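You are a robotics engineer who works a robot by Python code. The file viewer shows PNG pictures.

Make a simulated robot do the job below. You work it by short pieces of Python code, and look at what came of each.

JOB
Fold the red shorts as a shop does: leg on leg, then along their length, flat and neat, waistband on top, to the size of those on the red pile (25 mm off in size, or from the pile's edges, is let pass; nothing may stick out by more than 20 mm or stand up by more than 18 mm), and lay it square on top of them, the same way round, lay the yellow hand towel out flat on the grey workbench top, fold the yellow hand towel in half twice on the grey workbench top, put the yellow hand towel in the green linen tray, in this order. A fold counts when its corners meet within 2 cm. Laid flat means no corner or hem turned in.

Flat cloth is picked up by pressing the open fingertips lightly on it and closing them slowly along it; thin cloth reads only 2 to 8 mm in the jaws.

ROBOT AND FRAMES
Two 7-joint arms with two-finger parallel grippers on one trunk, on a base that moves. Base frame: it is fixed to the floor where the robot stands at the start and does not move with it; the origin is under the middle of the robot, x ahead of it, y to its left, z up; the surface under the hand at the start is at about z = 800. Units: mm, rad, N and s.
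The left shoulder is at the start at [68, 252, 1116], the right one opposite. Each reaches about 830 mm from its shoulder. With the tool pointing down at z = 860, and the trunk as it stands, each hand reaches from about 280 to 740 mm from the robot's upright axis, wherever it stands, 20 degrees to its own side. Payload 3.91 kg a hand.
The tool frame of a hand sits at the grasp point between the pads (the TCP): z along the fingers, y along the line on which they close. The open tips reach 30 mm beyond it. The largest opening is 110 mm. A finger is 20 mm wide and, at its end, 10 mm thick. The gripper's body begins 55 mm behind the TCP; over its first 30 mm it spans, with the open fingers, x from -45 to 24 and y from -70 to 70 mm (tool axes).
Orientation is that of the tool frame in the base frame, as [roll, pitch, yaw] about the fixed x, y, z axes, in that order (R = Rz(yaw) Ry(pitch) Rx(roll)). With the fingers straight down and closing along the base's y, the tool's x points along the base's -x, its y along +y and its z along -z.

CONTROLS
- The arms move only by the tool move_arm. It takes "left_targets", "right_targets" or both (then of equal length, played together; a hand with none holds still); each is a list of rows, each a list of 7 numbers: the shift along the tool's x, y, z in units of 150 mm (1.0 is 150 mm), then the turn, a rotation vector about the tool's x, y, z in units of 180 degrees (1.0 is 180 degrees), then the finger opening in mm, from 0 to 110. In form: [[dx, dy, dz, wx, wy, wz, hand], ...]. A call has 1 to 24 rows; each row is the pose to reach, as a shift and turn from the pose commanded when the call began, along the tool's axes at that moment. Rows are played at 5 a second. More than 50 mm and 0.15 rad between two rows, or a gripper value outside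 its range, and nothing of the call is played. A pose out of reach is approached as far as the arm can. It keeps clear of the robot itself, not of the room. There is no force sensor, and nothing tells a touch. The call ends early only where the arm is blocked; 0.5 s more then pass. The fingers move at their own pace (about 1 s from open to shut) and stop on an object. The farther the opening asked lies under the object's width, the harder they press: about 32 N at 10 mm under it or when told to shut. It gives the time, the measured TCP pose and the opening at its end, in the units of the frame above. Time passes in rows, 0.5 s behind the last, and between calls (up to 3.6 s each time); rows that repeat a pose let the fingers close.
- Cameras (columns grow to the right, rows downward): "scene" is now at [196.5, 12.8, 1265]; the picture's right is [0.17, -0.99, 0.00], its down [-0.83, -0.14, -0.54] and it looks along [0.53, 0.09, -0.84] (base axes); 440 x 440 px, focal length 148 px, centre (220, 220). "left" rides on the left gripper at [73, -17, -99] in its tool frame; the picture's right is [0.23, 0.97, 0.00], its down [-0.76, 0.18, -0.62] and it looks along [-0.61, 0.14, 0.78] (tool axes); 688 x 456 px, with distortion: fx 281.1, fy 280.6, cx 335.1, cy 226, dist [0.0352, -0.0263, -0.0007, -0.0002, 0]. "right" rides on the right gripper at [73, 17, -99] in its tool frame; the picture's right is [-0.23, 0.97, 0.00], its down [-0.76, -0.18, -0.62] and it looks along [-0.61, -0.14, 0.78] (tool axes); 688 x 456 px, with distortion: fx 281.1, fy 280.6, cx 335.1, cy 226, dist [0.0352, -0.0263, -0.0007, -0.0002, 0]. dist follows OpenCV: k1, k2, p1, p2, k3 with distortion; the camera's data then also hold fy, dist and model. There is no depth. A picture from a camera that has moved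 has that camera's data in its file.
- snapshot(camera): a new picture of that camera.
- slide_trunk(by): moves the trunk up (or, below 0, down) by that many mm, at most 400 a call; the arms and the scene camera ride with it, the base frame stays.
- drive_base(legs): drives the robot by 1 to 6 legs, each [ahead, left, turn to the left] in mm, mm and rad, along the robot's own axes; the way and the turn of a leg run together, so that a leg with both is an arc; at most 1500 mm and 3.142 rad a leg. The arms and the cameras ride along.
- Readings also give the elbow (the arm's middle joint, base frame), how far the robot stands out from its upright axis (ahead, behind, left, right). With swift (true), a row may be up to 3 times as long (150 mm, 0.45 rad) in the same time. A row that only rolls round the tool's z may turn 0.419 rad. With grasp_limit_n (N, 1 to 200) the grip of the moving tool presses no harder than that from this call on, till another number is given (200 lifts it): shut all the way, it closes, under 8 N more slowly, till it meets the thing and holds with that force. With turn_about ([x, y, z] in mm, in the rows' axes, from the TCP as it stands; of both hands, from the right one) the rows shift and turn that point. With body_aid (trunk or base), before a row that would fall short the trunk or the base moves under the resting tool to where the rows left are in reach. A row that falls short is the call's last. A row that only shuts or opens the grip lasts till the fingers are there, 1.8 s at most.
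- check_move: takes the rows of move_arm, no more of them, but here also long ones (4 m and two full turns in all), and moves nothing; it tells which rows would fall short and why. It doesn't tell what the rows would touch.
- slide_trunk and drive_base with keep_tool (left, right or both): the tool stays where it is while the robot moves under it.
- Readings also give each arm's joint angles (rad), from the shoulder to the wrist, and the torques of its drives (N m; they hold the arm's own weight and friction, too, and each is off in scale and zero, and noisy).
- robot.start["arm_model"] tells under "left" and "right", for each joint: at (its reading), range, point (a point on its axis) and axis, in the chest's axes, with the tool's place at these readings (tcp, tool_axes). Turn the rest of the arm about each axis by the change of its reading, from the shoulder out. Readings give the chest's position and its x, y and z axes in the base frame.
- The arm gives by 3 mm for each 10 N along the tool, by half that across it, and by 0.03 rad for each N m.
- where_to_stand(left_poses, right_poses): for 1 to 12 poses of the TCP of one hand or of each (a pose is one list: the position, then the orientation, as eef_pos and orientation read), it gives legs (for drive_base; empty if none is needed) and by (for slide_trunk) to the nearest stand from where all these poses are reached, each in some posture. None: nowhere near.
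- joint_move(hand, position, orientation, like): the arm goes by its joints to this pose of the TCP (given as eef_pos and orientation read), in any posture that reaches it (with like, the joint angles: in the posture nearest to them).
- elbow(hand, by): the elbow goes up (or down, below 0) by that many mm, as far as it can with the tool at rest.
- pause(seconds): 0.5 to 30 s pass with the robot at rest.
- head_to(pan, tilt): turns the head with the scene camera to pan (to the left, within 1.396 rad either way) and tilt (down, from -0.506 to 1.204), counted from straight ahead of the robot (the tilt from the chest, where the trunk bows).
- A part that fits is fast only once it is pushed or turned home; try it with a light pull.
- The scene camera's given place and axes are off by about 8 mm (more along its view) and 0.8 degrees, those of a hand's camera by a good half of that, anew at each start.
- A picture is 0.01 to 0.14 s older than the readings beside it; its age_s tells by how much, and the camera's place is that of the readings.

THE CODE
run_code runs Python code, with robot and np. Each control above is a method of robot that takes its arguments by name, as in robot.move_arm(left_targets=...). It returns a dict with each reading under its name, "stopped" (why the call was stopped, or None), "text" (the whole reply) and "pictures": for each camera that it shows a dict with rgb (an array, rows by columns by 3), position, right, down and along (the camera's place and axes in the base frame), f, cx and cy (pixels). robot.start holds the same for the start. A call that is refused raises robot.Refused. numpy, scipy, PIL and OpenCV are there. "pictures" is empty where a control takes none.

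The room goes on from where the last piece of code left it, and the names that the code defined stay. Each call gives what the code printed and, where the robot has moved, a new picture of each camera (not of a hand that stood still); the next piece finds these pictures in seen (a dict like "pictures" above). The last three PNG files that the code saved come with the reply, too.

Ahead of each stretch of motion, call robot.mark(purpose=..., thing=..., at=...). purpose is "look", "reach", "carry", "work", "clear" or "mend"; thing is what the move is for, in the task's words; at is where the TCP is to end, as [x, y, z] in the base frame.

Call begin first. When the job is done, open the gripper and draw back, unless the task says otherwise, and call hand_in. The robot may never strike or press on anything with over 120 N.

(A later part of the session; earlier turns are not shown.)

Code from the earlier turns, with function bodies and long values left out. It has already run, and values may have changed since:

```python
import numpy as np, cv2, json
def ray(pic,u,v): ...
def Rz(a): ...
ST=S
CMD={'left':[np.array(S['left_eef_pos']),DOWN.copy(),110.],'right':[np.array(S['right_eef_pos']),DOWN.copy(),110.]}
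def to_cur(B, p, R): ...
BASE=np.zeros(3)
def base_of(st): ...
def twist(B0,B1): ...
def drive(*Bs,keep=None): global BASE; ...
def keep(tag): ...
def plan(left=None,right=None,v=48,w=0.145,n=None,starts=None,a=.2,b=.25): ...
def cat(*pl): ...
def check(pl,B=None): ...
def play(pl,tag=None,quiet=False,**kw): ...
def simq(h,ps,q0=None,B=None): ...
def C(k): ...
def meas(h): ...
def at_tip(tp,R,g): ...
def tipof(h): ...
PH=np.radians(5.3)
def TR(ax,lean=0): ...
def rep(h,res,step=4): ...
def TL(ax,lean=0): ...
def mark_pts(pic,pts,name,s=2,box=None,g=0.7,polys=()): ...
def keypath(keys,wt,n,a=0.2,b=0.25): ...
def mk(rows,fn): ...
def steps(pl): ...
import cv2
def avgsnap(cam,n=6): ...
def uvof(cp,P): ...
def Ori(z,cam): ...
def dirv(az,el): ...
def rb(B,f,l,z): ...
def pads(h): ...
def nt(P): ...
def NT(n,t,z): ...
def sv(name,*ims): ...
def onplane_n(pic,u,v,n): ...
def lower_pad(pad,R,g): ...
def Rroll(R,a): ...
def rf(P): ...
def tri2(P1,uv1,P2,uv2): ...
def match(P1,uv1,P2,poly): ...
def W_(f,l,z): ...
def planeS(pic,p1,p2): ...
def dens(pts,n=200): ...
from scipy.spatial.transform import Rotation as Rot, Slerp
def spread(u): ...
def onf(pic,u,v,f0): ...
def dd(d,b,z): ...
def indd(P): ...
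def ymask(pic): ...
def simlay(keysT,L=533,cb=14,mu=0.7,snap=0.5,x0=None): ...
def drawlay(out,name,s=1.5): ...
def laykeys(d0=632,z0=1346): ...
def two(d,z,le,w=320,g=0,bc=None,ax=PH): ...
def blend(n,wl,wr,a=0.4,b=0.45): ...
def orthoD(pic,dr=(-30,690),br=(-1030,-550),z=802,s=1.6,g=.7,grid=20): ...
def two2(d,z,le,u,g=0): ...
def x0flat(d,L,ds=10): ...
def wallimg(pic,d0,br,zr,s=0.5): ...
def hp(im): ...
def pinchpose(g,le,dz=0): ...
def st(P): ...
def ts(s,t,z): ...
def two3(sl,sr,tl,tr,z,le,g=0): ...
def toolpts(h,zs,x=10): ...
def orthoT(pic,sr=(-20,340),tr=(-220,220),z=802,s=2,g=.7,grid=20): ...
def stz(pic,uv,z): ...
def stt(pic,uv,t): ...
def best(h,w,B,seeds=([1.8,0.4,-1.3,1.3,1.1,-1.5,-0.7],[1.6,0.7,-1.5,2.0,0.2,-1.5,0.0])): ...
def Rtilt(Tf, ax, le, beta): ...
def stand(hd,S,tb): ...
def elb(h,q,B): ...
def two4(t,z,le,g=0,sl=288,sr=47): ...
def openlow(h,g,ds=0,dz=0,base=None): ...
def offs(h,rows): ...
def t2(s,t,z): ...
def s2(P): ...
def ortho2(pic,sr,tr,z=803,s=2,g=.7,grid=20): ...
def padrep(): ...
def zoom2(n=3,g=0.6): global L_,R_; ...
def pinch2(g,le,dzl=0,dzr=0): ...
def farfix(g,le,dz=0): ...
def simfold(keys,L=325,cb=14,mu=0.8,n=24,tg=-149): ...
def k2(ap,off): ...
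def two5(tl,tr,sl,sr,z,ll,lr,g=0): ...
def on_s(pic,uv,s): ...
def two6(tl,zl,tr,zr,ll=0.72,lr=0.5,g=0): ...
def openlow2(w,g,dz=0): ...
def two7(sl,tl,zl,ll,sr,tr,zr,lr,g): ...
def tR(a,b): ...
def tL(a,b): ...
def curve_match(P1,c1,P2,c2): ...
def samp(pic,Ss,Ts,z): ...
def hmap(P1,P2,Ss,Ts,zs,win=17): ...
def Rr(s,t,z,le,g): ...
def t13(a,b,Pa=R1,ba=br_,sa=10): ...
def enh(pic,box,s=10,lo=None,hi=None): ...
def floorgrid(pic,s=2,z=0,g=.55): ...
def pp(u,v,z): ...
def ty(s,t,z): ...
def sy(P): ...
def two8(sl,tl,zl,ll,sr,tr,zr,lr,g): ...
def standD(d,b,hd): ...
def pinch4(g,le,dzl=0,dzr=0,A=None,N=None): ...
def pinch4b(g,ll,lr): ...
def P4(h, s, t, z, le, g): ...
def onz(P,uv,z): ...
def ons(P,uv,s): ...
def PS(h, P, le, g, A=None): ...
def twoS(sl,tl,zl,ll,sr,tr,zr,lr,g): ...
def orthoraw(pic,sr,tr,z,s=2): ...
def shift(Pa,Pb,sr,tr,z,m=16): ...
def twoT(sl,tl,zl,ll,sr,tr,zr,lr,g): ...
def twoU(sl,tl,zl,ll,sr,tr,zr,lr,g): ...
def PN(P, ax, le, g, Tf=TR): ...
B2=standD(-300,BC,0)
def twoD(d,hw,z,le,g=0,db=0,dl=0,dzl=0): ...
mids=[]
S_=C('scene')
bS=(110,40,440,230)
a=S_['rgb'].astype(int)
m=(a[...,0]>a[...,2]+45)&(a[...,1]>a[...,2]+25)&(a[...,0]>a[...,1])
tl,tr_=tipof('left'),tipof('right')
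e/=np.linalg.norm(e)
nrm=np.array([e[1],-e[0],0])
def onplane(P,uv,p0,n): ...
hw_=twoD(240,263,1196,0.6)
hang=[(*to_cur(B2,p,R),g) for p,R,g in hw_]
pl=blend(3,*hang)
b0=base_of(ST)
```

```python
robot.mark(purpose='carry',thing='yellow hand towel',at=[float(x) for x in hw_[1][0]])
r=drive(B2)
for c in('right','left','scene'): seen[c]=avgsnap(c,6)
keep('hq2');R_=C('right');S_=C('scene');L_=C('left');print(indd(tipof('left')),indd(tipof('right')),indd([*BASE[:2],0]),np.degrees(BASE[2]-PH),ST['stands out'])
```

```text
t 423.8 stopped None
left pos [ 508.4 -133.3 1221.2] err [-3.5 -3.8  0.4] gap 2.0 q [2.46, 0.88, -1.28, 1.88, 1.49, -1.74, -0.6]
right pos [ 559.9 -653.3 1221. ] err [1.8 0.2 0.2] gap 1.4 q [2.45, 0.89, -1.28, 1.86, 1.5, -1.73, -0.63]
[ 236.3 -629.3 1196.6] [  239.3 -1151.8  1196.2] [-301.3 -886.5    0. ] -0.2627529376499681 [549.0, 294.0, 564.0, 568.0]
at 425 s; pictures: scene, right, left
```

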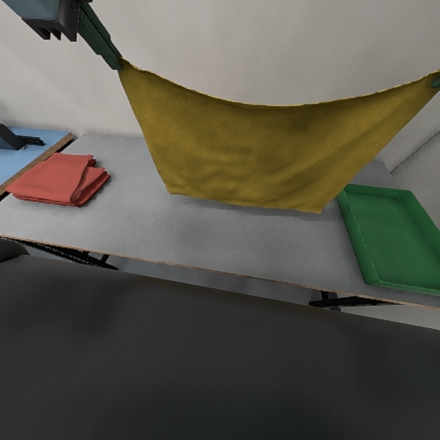

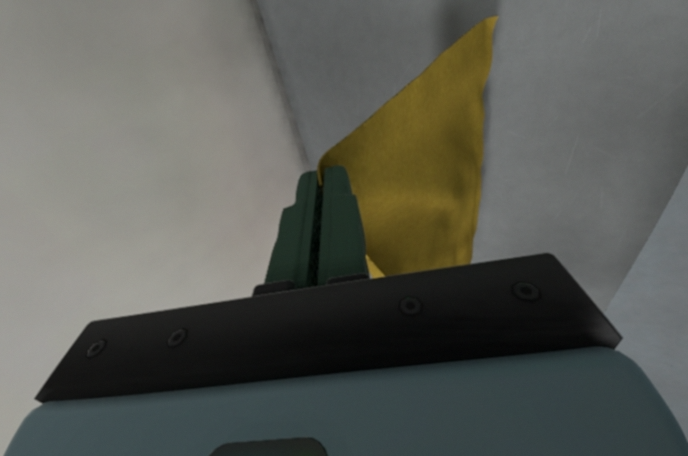

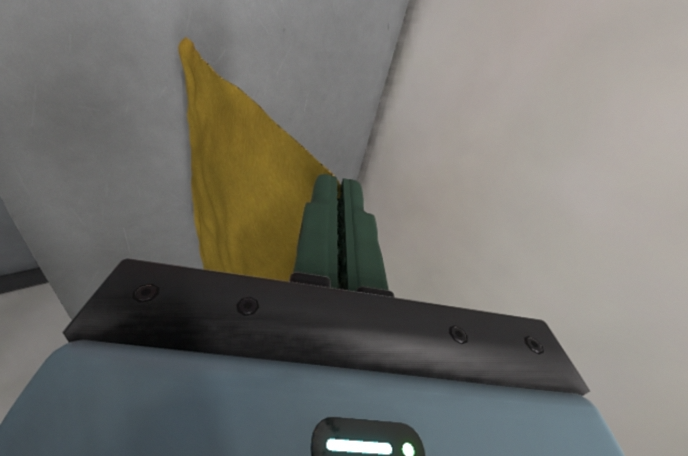

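```python
def twoZ(d,z,le,hw=267,db=0,g=0): return twoD(d,hw,z,le,g,db)
keys=[(240,1196,0.6,263),(232,1170,0.56,267),(205,1142,0.5,267),(165,1118,0.45,267),(110,1065,0.35,267),(52,1002,0.2,267),(12,958,0.1,267)]
rows=keypath(keys,[1,1,0,0],17)
pl=mk(rows,twoZ);steps(pl);check(pl)
for h in pl: rep(h,simq(h,pl[h]))
robot.mark(purpose='work',thing='yellow hand towel, lay it out and fold it in half',at=[float(x) for x in pl['right'][-1][0]])
r=play(pl,tag='z1');print(indd(tipof('left')),indd(tipof('right')))
for c in('right','left','scene'): seen[c]=avgsnap(c,6)
keep('z1');R_=C('right');S_=C('scene');L_=C('left')
sv('a.png',orthoD(S_,(-40,320),(-1250,-530),z=803,s=2))
sv('b.png',orthoD(L_,(60,300),(-740,-560),z=803,s=4,grid=10),orthoD(R_,(60,300),(-1220,-1040),z=803,s=4,grid=10))
```

```text
left rows 17 max step 23.1 mm 0.043 rad
right rows 17 max step 23.1 mm 0.043 rad
rows 17 | left hand would fall short: row 13, 14, 15, 16, 17 (row 13: joint 4 at its end (1 is at the shoulder); short by 7.0 mm and 0.0 rad; the last pose is in reach with the trunk moved by 100.0 mm; with body_aid the robot looks for a place from which the rows are in reach)
right hand would fall short: row 14, 15, 16, 17 (row 14: joint 4 at its end (1 is at the shoulder); short by 11.0 mm and 0.017 rad; the last pose is in reach with the trunk moved by -100.0 mm; with body_aid the robot looks for a place from which the rows are in reach)
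left maxerr 25.1 minmargin [0.52 1.31 1.21 0.02 1.15 0.02 2.39] maxstep 0.51 end [ 1.49  1.07 -0.7   2.49  1.69 -1.99 -0.23]
right maxerr 23.5 minmargin [0.52 1.29 1.21 0.02 1.15 0.02 2.38] maxstep 0.48 end [ 1.5   1.06 -0.71  2.49  1.68 -1.99 -0.24]
!! clock: 428.5
left_eef_pos: [337.0, -144.0, 1036.0]
left_orientation: [2.928, -0.015, 1.658]
left_finger_gap: 2.0
left_joint angles: [2.238, 1.185, -1.349, 2.508, 1.716, -1.705, -0.244]
left_joint torques: [9.28, -2.31, 5.79, -3.33, -0.16, 0.02, -0.07]
left_elbow: [180.8, 130.7, 1160.6]
left hand out of reach, approached as far as the arm can: row 13 (row 13: joint 4 at its end (1 is at the shoulder); short by 8.0 mm and 0.017 rad)
right_eef_pos: [384.2, -667.8, 1029.9]
right_orientation: [-2.946, 0.006, -1.48]
right_finger_gap: 1.4
right_joint angles: [2.213, 1.197, -1.351, 2.499, 1.712, -1.684, -0.265]
right_joint torques: [11.52, -1.96, 5.38, -1.43, -0.26, 0.02, -0.2]
right_elbow: [274.7, -967.7, 1155.2]
left joints allow a turn about the tool's z of: [2.618, -3.142]
right joints allow a turn about the tool's z of: [3.142, -2.618]
trunk travel left (down, up): [-391.0, 123.0]
robot x, y, heading: [14.9, -433.4, 0.089]
stands out: [391.0, 295.0, 614.0, 616.0]
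chest position: [64.4, -431.9, 1133.7]
chest axes: [[0.8809, 0.077, -0.4669], [-0.0871, 0.9962, 0.0], [0.4651, 0.0407, 0.8843]]
head pan, tilt: [0.171, 0.998]
t 428.5 stopped None
left pos [ 337. -144. 1036.] err [38.7 -0.7 48.1] gap 2.0 q [2.24, 1.18, -1.35, 2.51, 1.72, -1.7, -0.24]
right pos [ 384.2 -667.8 1029.9] err [36.6  7.2 42. ] gap 1.4 q [2.21, 1.2, -1.35, 2.5, 1.71, -1.68, -0.26]
[  53.9 -623.8 1006.7] [   51.9 -1150.   1000.5]
at 430 s; pictures: scene, right, left, a.png, b.png
```

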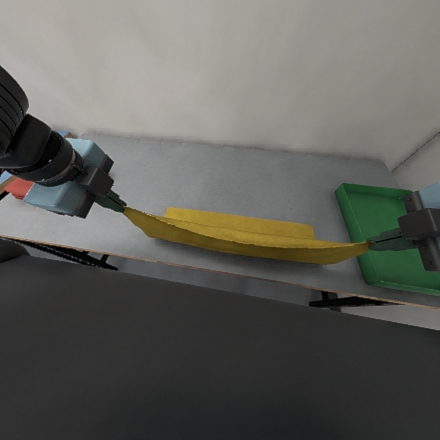

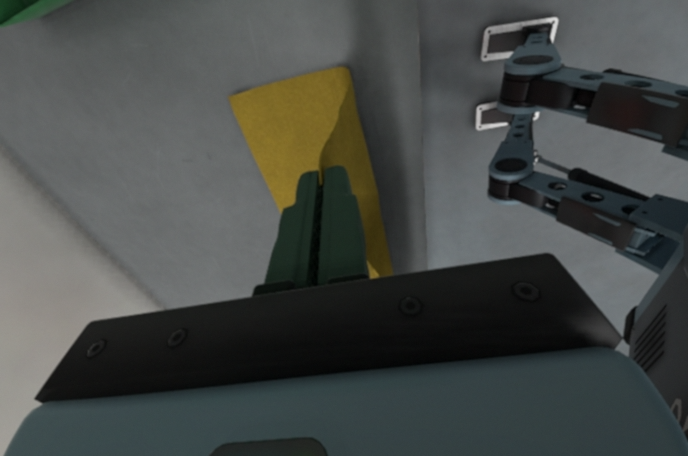

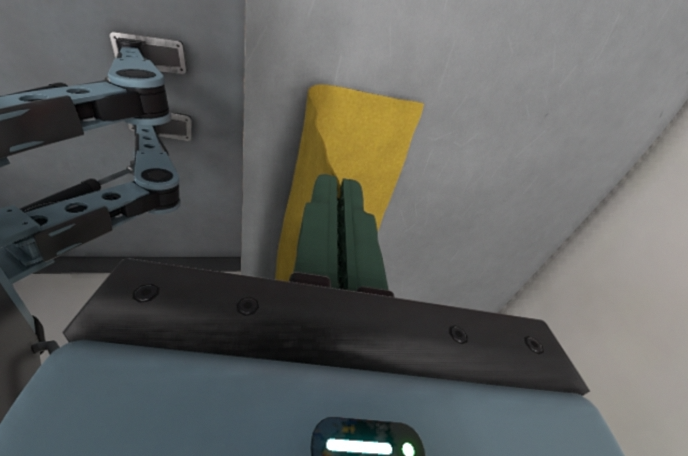

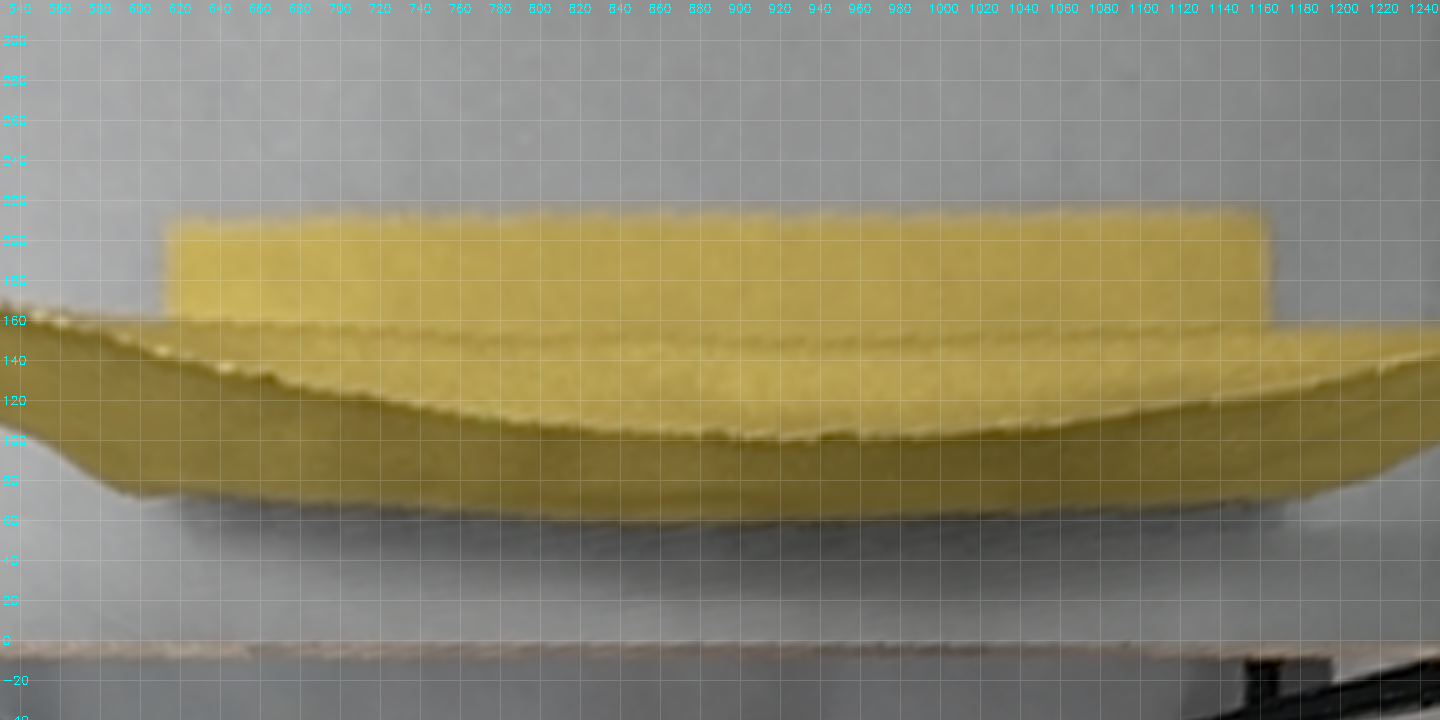

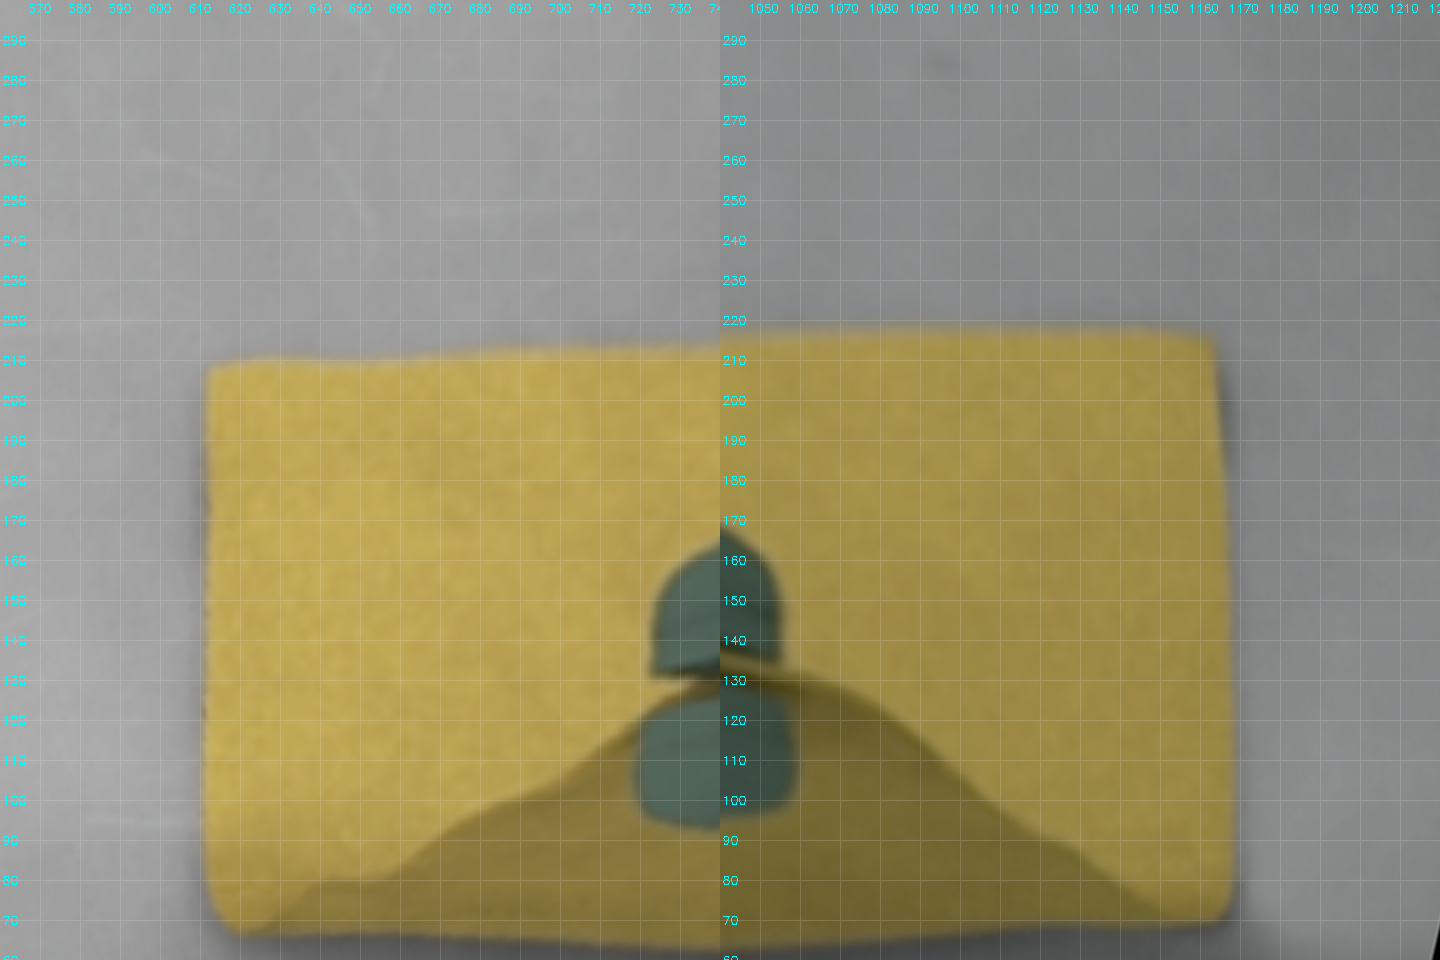

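```python
for h in('left','right'):
    p,R,g=meas(h);CMD[h]=[p,R,0]
K=[(0,240,1196,.6),(0.8,232,1170,.56),(1.2,205,1142,.5),(1.6,165,1118,.45),(2.2,110,1065,.35),(3.0,53,1003,.2),(3.6,53,1003,.2),(4.1,46,975,0),(4.5,44,948,-.15),(5.0,75,938,-.25),(5.4,125,912,-.3),(5.8,170,868,-.35),(6.3,192,830,-.35),(6.8,197,814,-.35),(7.2,197,814,-.35)]
out=simlay(K,L=337,snap=0.4)
im=np.full((900,900,3),255,np.uint8)
for i,(t,X) in enumerate(out):
    P=np.stack([(X[:,0]+20)*2.2+100,880-(X[:,1]-830)*2.2],1).astype(np.int32);cv2.polylines(im,[P],False,(int(255*i/len(out)),0,255-int(255*i/len(out))),1,cv2.LINE_AA)
sv('a.png',im);X=out[-1][1];print(X[-1],X[:,0].min())
```

```text
[221.47 832.5 ] 56.35789830483316
at 430 s; pictures: a.png
```

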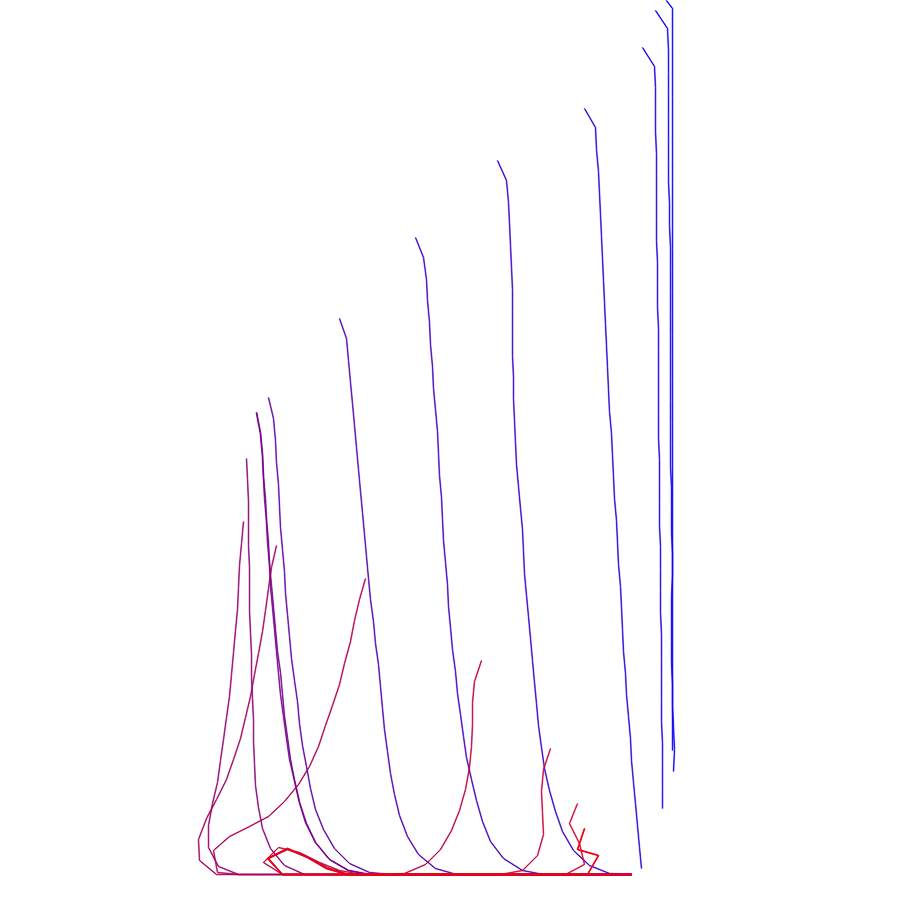

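```python
base=[(0,232,1196,.6),(0.8,224,1170,.56),(1.2,197,1142,.5),(1.6,160,1118,.45),(2.2,108,1065,.35),(3.0,53,1003,.2),(3.6,53,1003,.2)]
out0=simlay(base,L=337,snap=4);X0=out0[-1][1];print(X0[-1])
def tryp(K):
    out=simlay(K,L=337,snap=0.3,x0=X0);im=np.full((520,640,3),255,np.uint8)
    for i,(t,X) in enumerate(out):
        P=np.stack([(X[:,0]+20)*2.4,510-(X[:,1]-830)*2.4],1).astype(np.int32);cv2.polylines(im,[P],False,(int(255*i/len(out)),0,255-int(255*i/len(out))),1,cv2.LINE_AA)
    print(X[-1].round(1),[round(o[1][:,0].min()) for o in out]);return im
Ka=[(0,53,1003,.2),(.5,44,972,-.05),(.9,40,945,-.2),(1.4,75,945,-.25),(1.8,120,930,-.3),(2.2,165,895,-.35),(2.6,188,855,-.35),(3.0,197,828,-.35),(3.4,199,815,-.35),(3.8,199,815,-.35)]
Kb=[(0,53,1003,.2),(.5,40,970,-.1),(1.0,32,935,-.25),(1.4,60,915,-.3),(1.8,110,885,-.35),(2.2,155,855,-.35),(2.6,183,835,-.35),(3.0,195,823,-.35),(3.4,199,815,-.35),(3.8,199,815,-.35)]
Kc=[(0,53,1003,.2),(.5,40,970,-.1),(1.0,28,925,-.25),(1.4,30,885,-.35),(1.8,70,862,-.4),(2.2,120,848,-.4),(2.6,165,835,-.4),(3.0,192,823,-.35),(3.4,199,815,-.35),(3.8,199,815,-.35)]
sv('a.png',tryp(Ka),tryp(Kb),tryp(Kc))
```

```text
[213.56 832.5 ]
[213.6 832.5] [51, 46, 32, 16, 20, 29, 42, 60, 63, 64, 63, 63, 63, 63]
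[213.6 832.5] [51, 44, 29, 11, 2, 7, 26, 33, 36, 42, 44, 45, 45, 45]
[213.6 832.5] [51, 45, 28, 6, -13, -24, -4, 7, 24, 35, 42, 45, 45, 45]
at 430 s; pictures: a.png
```

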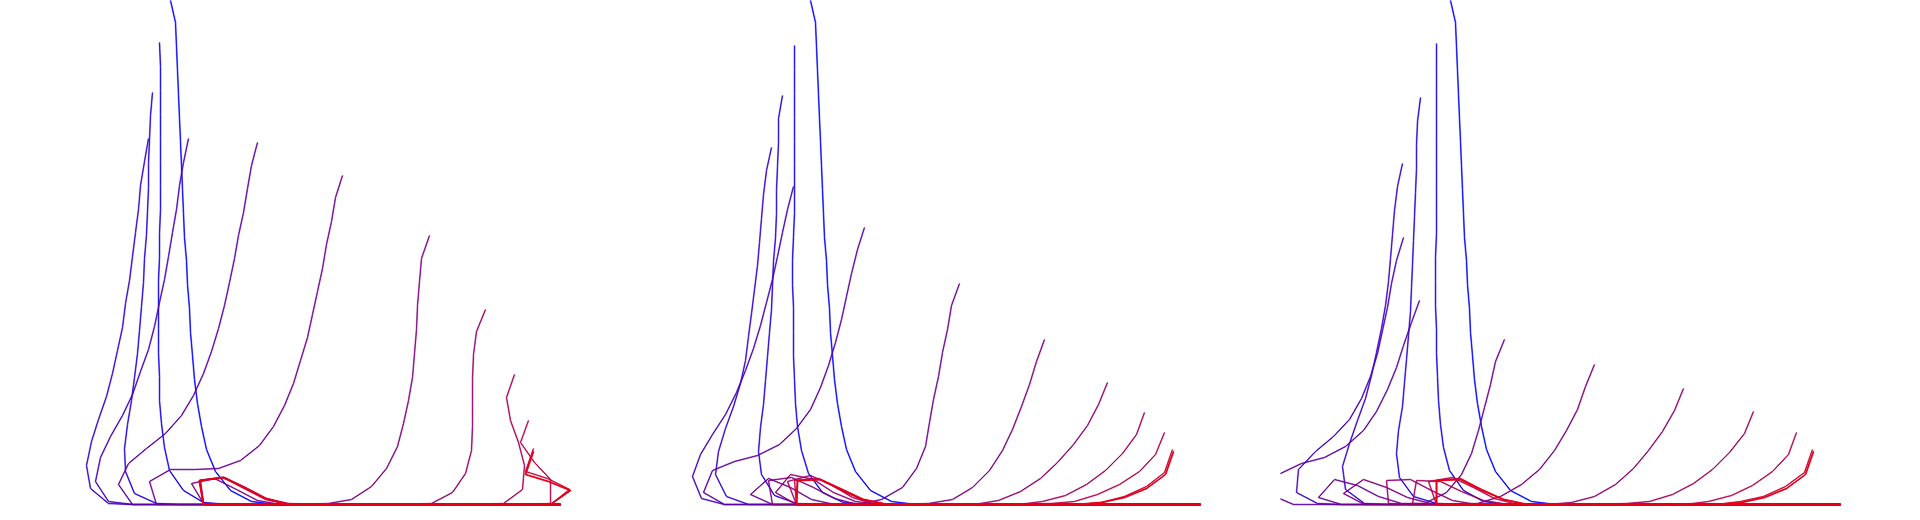

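```python
def twoY(d,z,le,hw,db,dl,g=0): return twoD(d,hw,z,le,g,db,dl)
keys=[(53,1003,.2,263,0,0),(47,975,-.05,266,-1,-2),(38,938,-.25,267.5,-2.5,-5),(62,915,-.3,267.5,-2.5,-7),(113,885,-.35,267.5,-2.5,-7),(158,855,-.35,267.5,-2.5,-7),(184,836,-.35,267.5,-2.5,-7)]
rows=keypath(keys,[1,1,150,0,0,0],16)
pl=mk(rows,twoY);steps(pl);check(pl)
for h in pl: rep(h,simq(h,pl[h]))
check(mk([(203,814,-.4,267.5,-2.5,-7)],twoY))
```

```text
left rows 16 max step 21.4 mm 0.100 rad
right rows 16 max step 21.7 mm 0.100 rad
rows 16 | every row is in reach
left maxerr 0.0 minmargin [0.74 1.19 0.97 0.03 0.99 0.27 2.25] maxstep 0.09 end [ 1.91  0.79 -1.6   1.59  1.72 -1.68 -0.76]
right maxerr 0.0 minmargin [0.75 1.17 0.97 0.03 1.   0.26 2.21] maxstep 0.09 end [ 1.91  0.77 -1.59  1.54  1.71 -1.69 -0.79]
rows 1 | every row is in reach
at 430 s; pictures: scene
```

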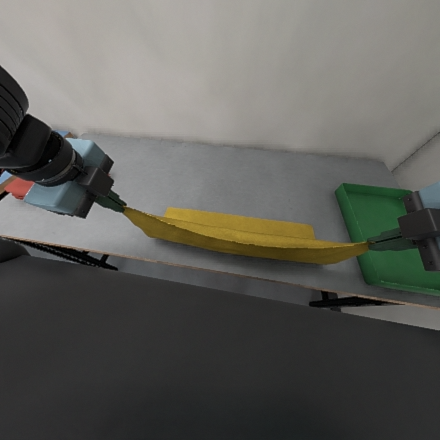

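```python
robot.mark(purpose='work',thing='yellow hand towel, first fold',at=[float(x) for x in pl['right'][-1][0]])
r=play(pl,tag='z2');print(indd(tipof('left')),indd(tipof('right')))
for c in('right','left','scene'): seen[c]=avgsnap(c,6)
keep('z2');R_=C('right');S_=C('scene');L_=C('left')
sv('a.png',orthoD(S_,(-40,320),(-1250,-530),z=806,s=2))
sv('b.png',orthoD(L_,(20,260),(-720,-580),z=803,s=4,grid=10),orthoD(R_,(20,260),(-1200,-1060),z=803,s=4,grid=10))
sv('c.png',mark_pts(L_,[],None,s=5,box=(260,110,420,280),g=.6),mark_pts(R_,[],None,s=5,box=(240,100,400,270),g=.6))
```

```text
t 433.1 stopped None
left pos [ 476.2 -126.2  863.7] err [ 0.2  2.7 -0.5] gap 2.0 q [1.91, 0.79, -1.61, 1.59, 1.73, -1.67, -0.76]
right pos [ 532.4 -661.8  867.1] err [ 0.  -0.9  2.9] gap 1.4 q [1.92, 0.78, -1.61, 1.55, 1.72, -1.69, -0.8]
[ 177.5 -619.6  835.5] [  183.9 -1157.9   838.9]
at 433 s; pictures: scene, right, left, a.png, b.png, c.png
```

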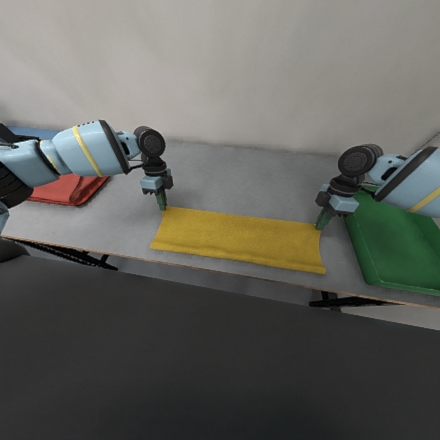

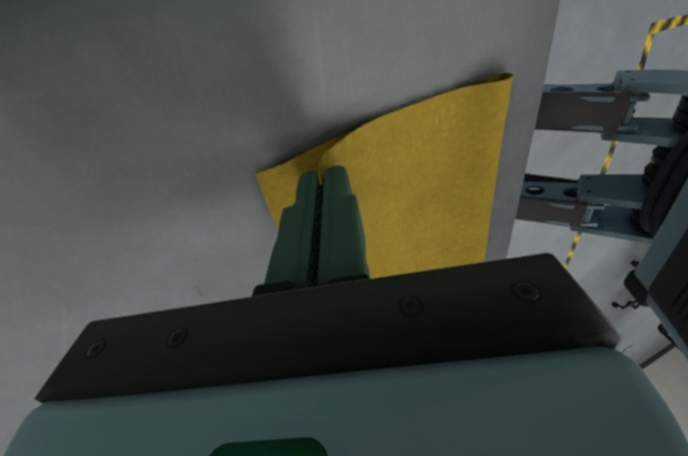

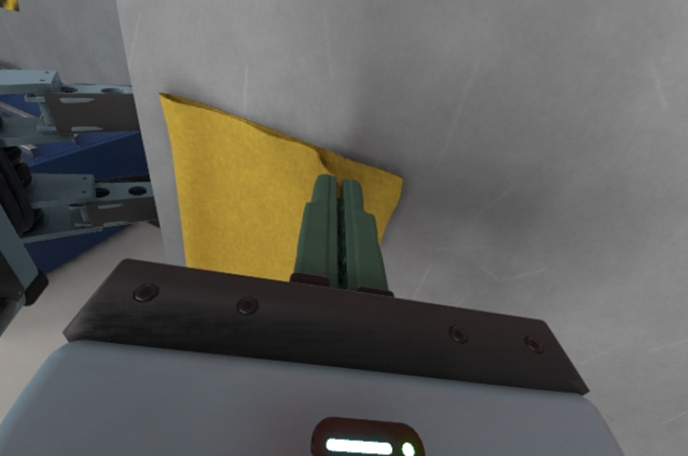

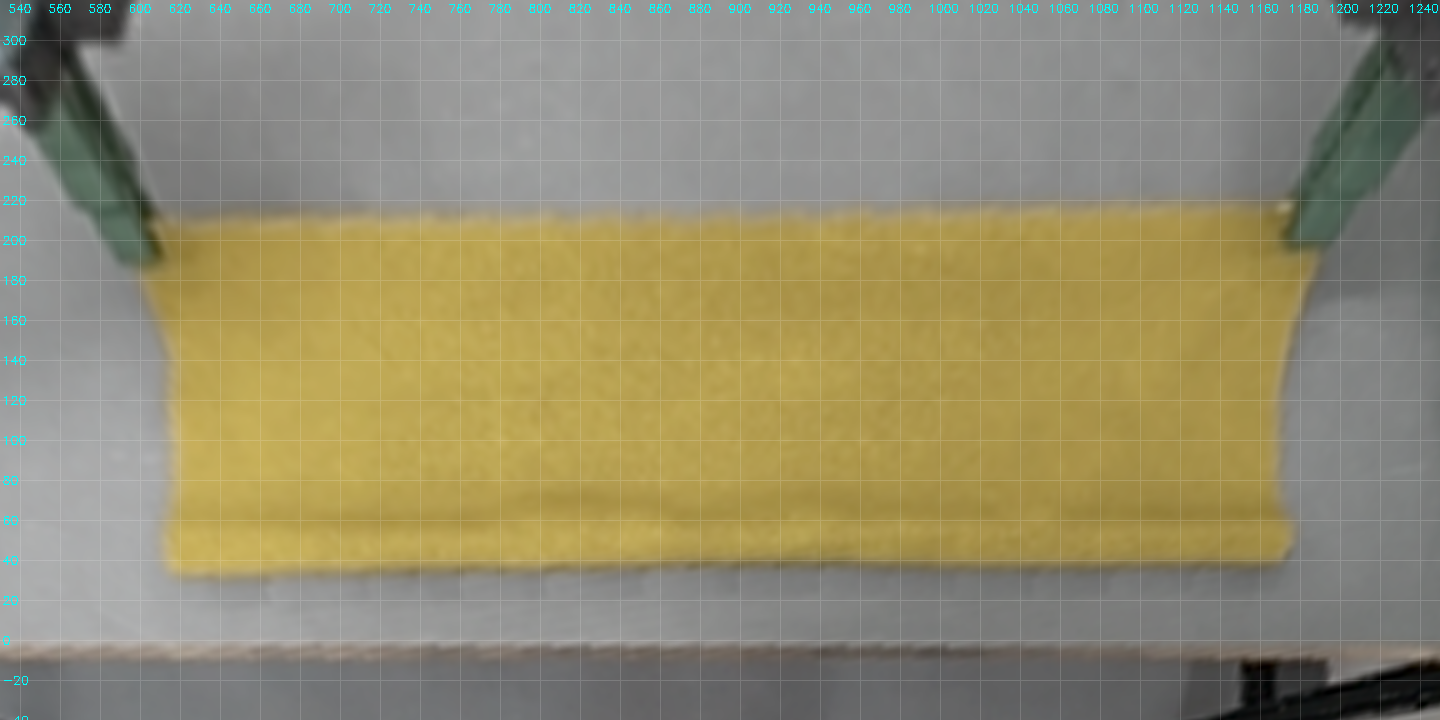

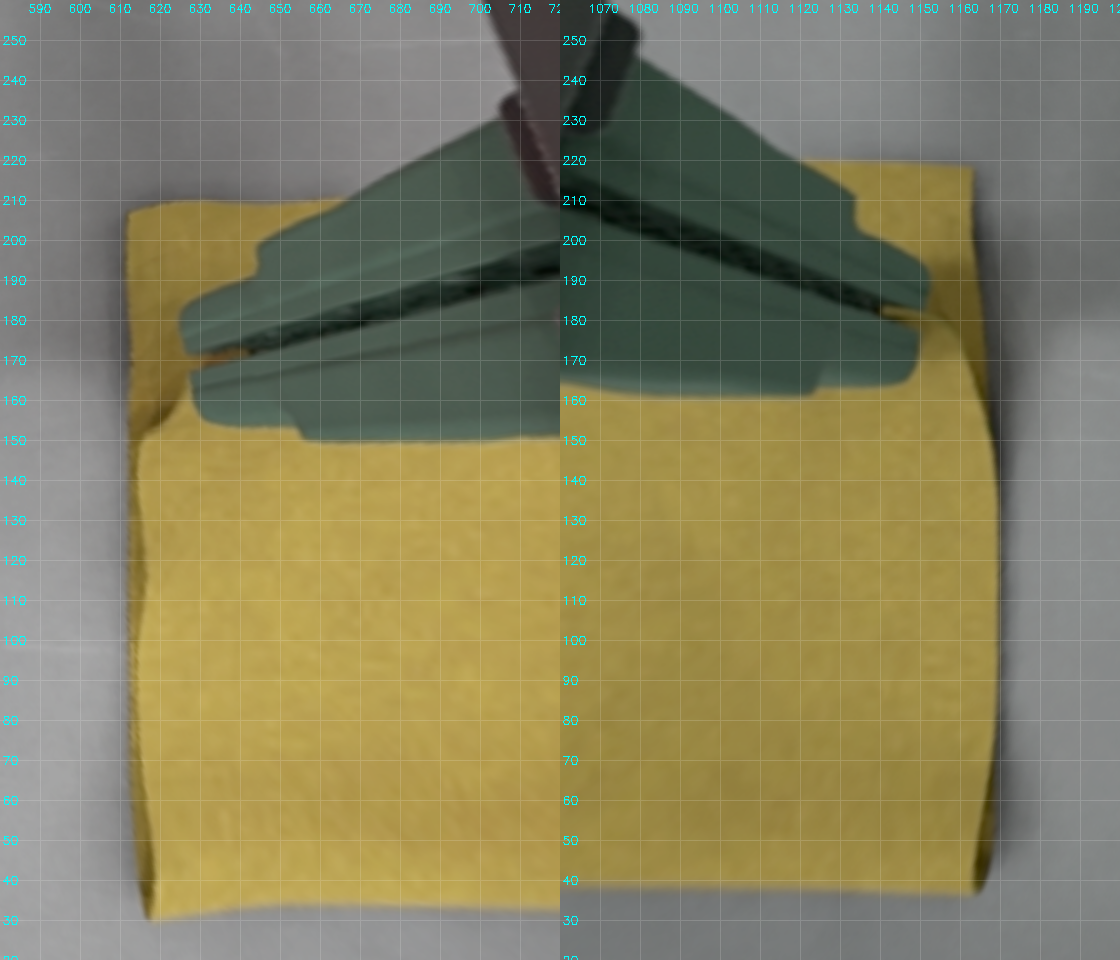

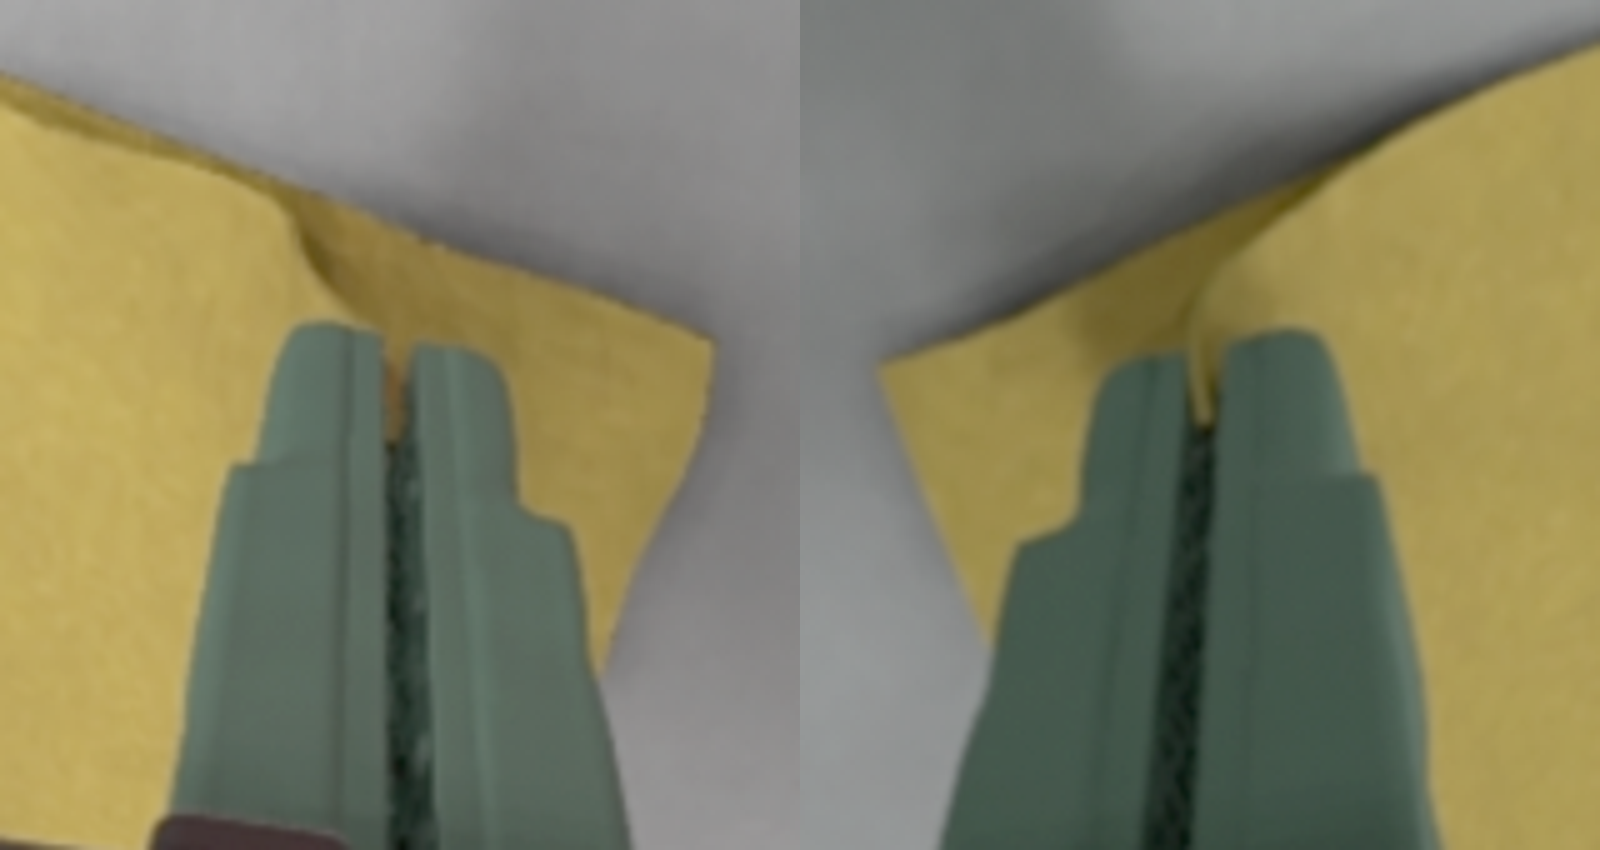

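```python
def LD(d,b,z,le,g=0): return at_tip(dd(d,b,z),TL(PH,le),g)
def RD(d,b,z,le,g=0): return at_tip(dd(d,b,z),TR(PH,le),g)
wl=LD(186,-625,812,-0.4);wr=RD(196,-1156.5,810,-0.4)
pl=blend(4,wl,wr)
ol,or_=openlow2(wl,14),openlow2(wr,14)
pl=cat(pl,{'left':[ol,ol],'right':[or_,or_]})
e1=plan(left=[LD(193,-625,815,-0.38,14),LD(212,-625,816,-0.33,14),LD(226,-625,828,-0.2,20),LD(222,-626,860,-0.05,30)],right=[RD(203,-1156,813,-0.38,14),RD(222,-1156,814,-0.33,14),RD(236,-1156,827,-0.2,20),RD(232,-1155,860,-0.05,30)],n=10,starts={'left':ol,'right':or_})
pl=cat(pl,e1);steps(pl);check(pl)
print([indd(w[0]+30*w[1][:,2]).tolist() for w in pl['right']])
```

```text
left rows 16 max step 13.6 mm 0.045 rad
right rows 16 max step 13.6 mm 0.045 rad
rows 16 | every row is in reach
[[186.0, -1156.9, 831.7], [190.2, -1156.7, 822.6], [194.2, -1156.6, 813.8], [196.0, -1156.5, 810.0], [190.9, -1156.5, 812.1], [190.9, -1156.5, 812.1], [196.5, -1156.2, 812.5], [210.9, -1156.0, 813.3], [223.9, -1156.0, 814.5], [230.3, -1156.0, 817.9], [234.6, -1156.0, 823.2], [236.4, -1156.0, 829.6], [236.6, -1155.8, 838.1], [235.2, -1155.4, 848.4], [233.1, -1155.1, 856.5], [232.0, -1155.0, 860.0]]
at 433 s; pictures: scene
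```

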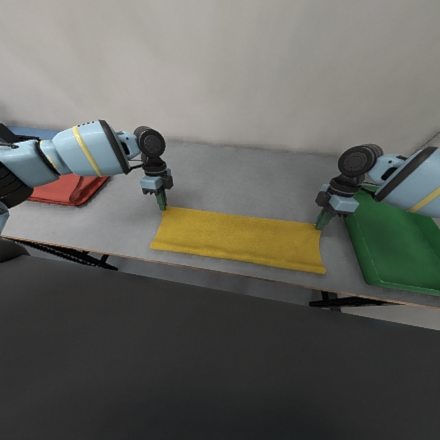

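```python
robot.mark(purpose='clear',thing='yellow hand towel',at=[float(x) for x in pl['right'][-1][0]])
r=play(pl,tag='z3');print(indd(tipof('left')),indd(tipof('right')))
for c in('right','left','scene'): seen[c]=avgsnap(c,6)
keep('z3');R_=C('right');S_=C('scene');L_=C('left')
sv('a.png',orthoD(S_,(-40,320),(-1250,-530),z=806,s=2))
sv('b.png',orthoD(L_,(20,260),(-720,-580),z=805,s=5,grid=10),orthoD(R_,(20,260),(-1200,-1060),z=805,s=5,grid=10))
```

```text
t 436.7 stopped None
left pos [ 514.6 -126.7  890.8] err [2.2 2.8 0.8] gap 29.7 q [1.95, 0.83, -1.58, 1.69, 1.54, -1.53, -0.7]
right pos [ 571.1 -658.   893.6] err [-0.1 -2.7  3.6] gap 29.7 q [1.96, 0.82, -1.57, 1.64, 1.54, -1.54, -0.75]
[ 224.4 -623.5  860.8] [  231.6 -1157.6   863.6]
at 437 s; pictures: scene, right, left, a.png, b.png
```

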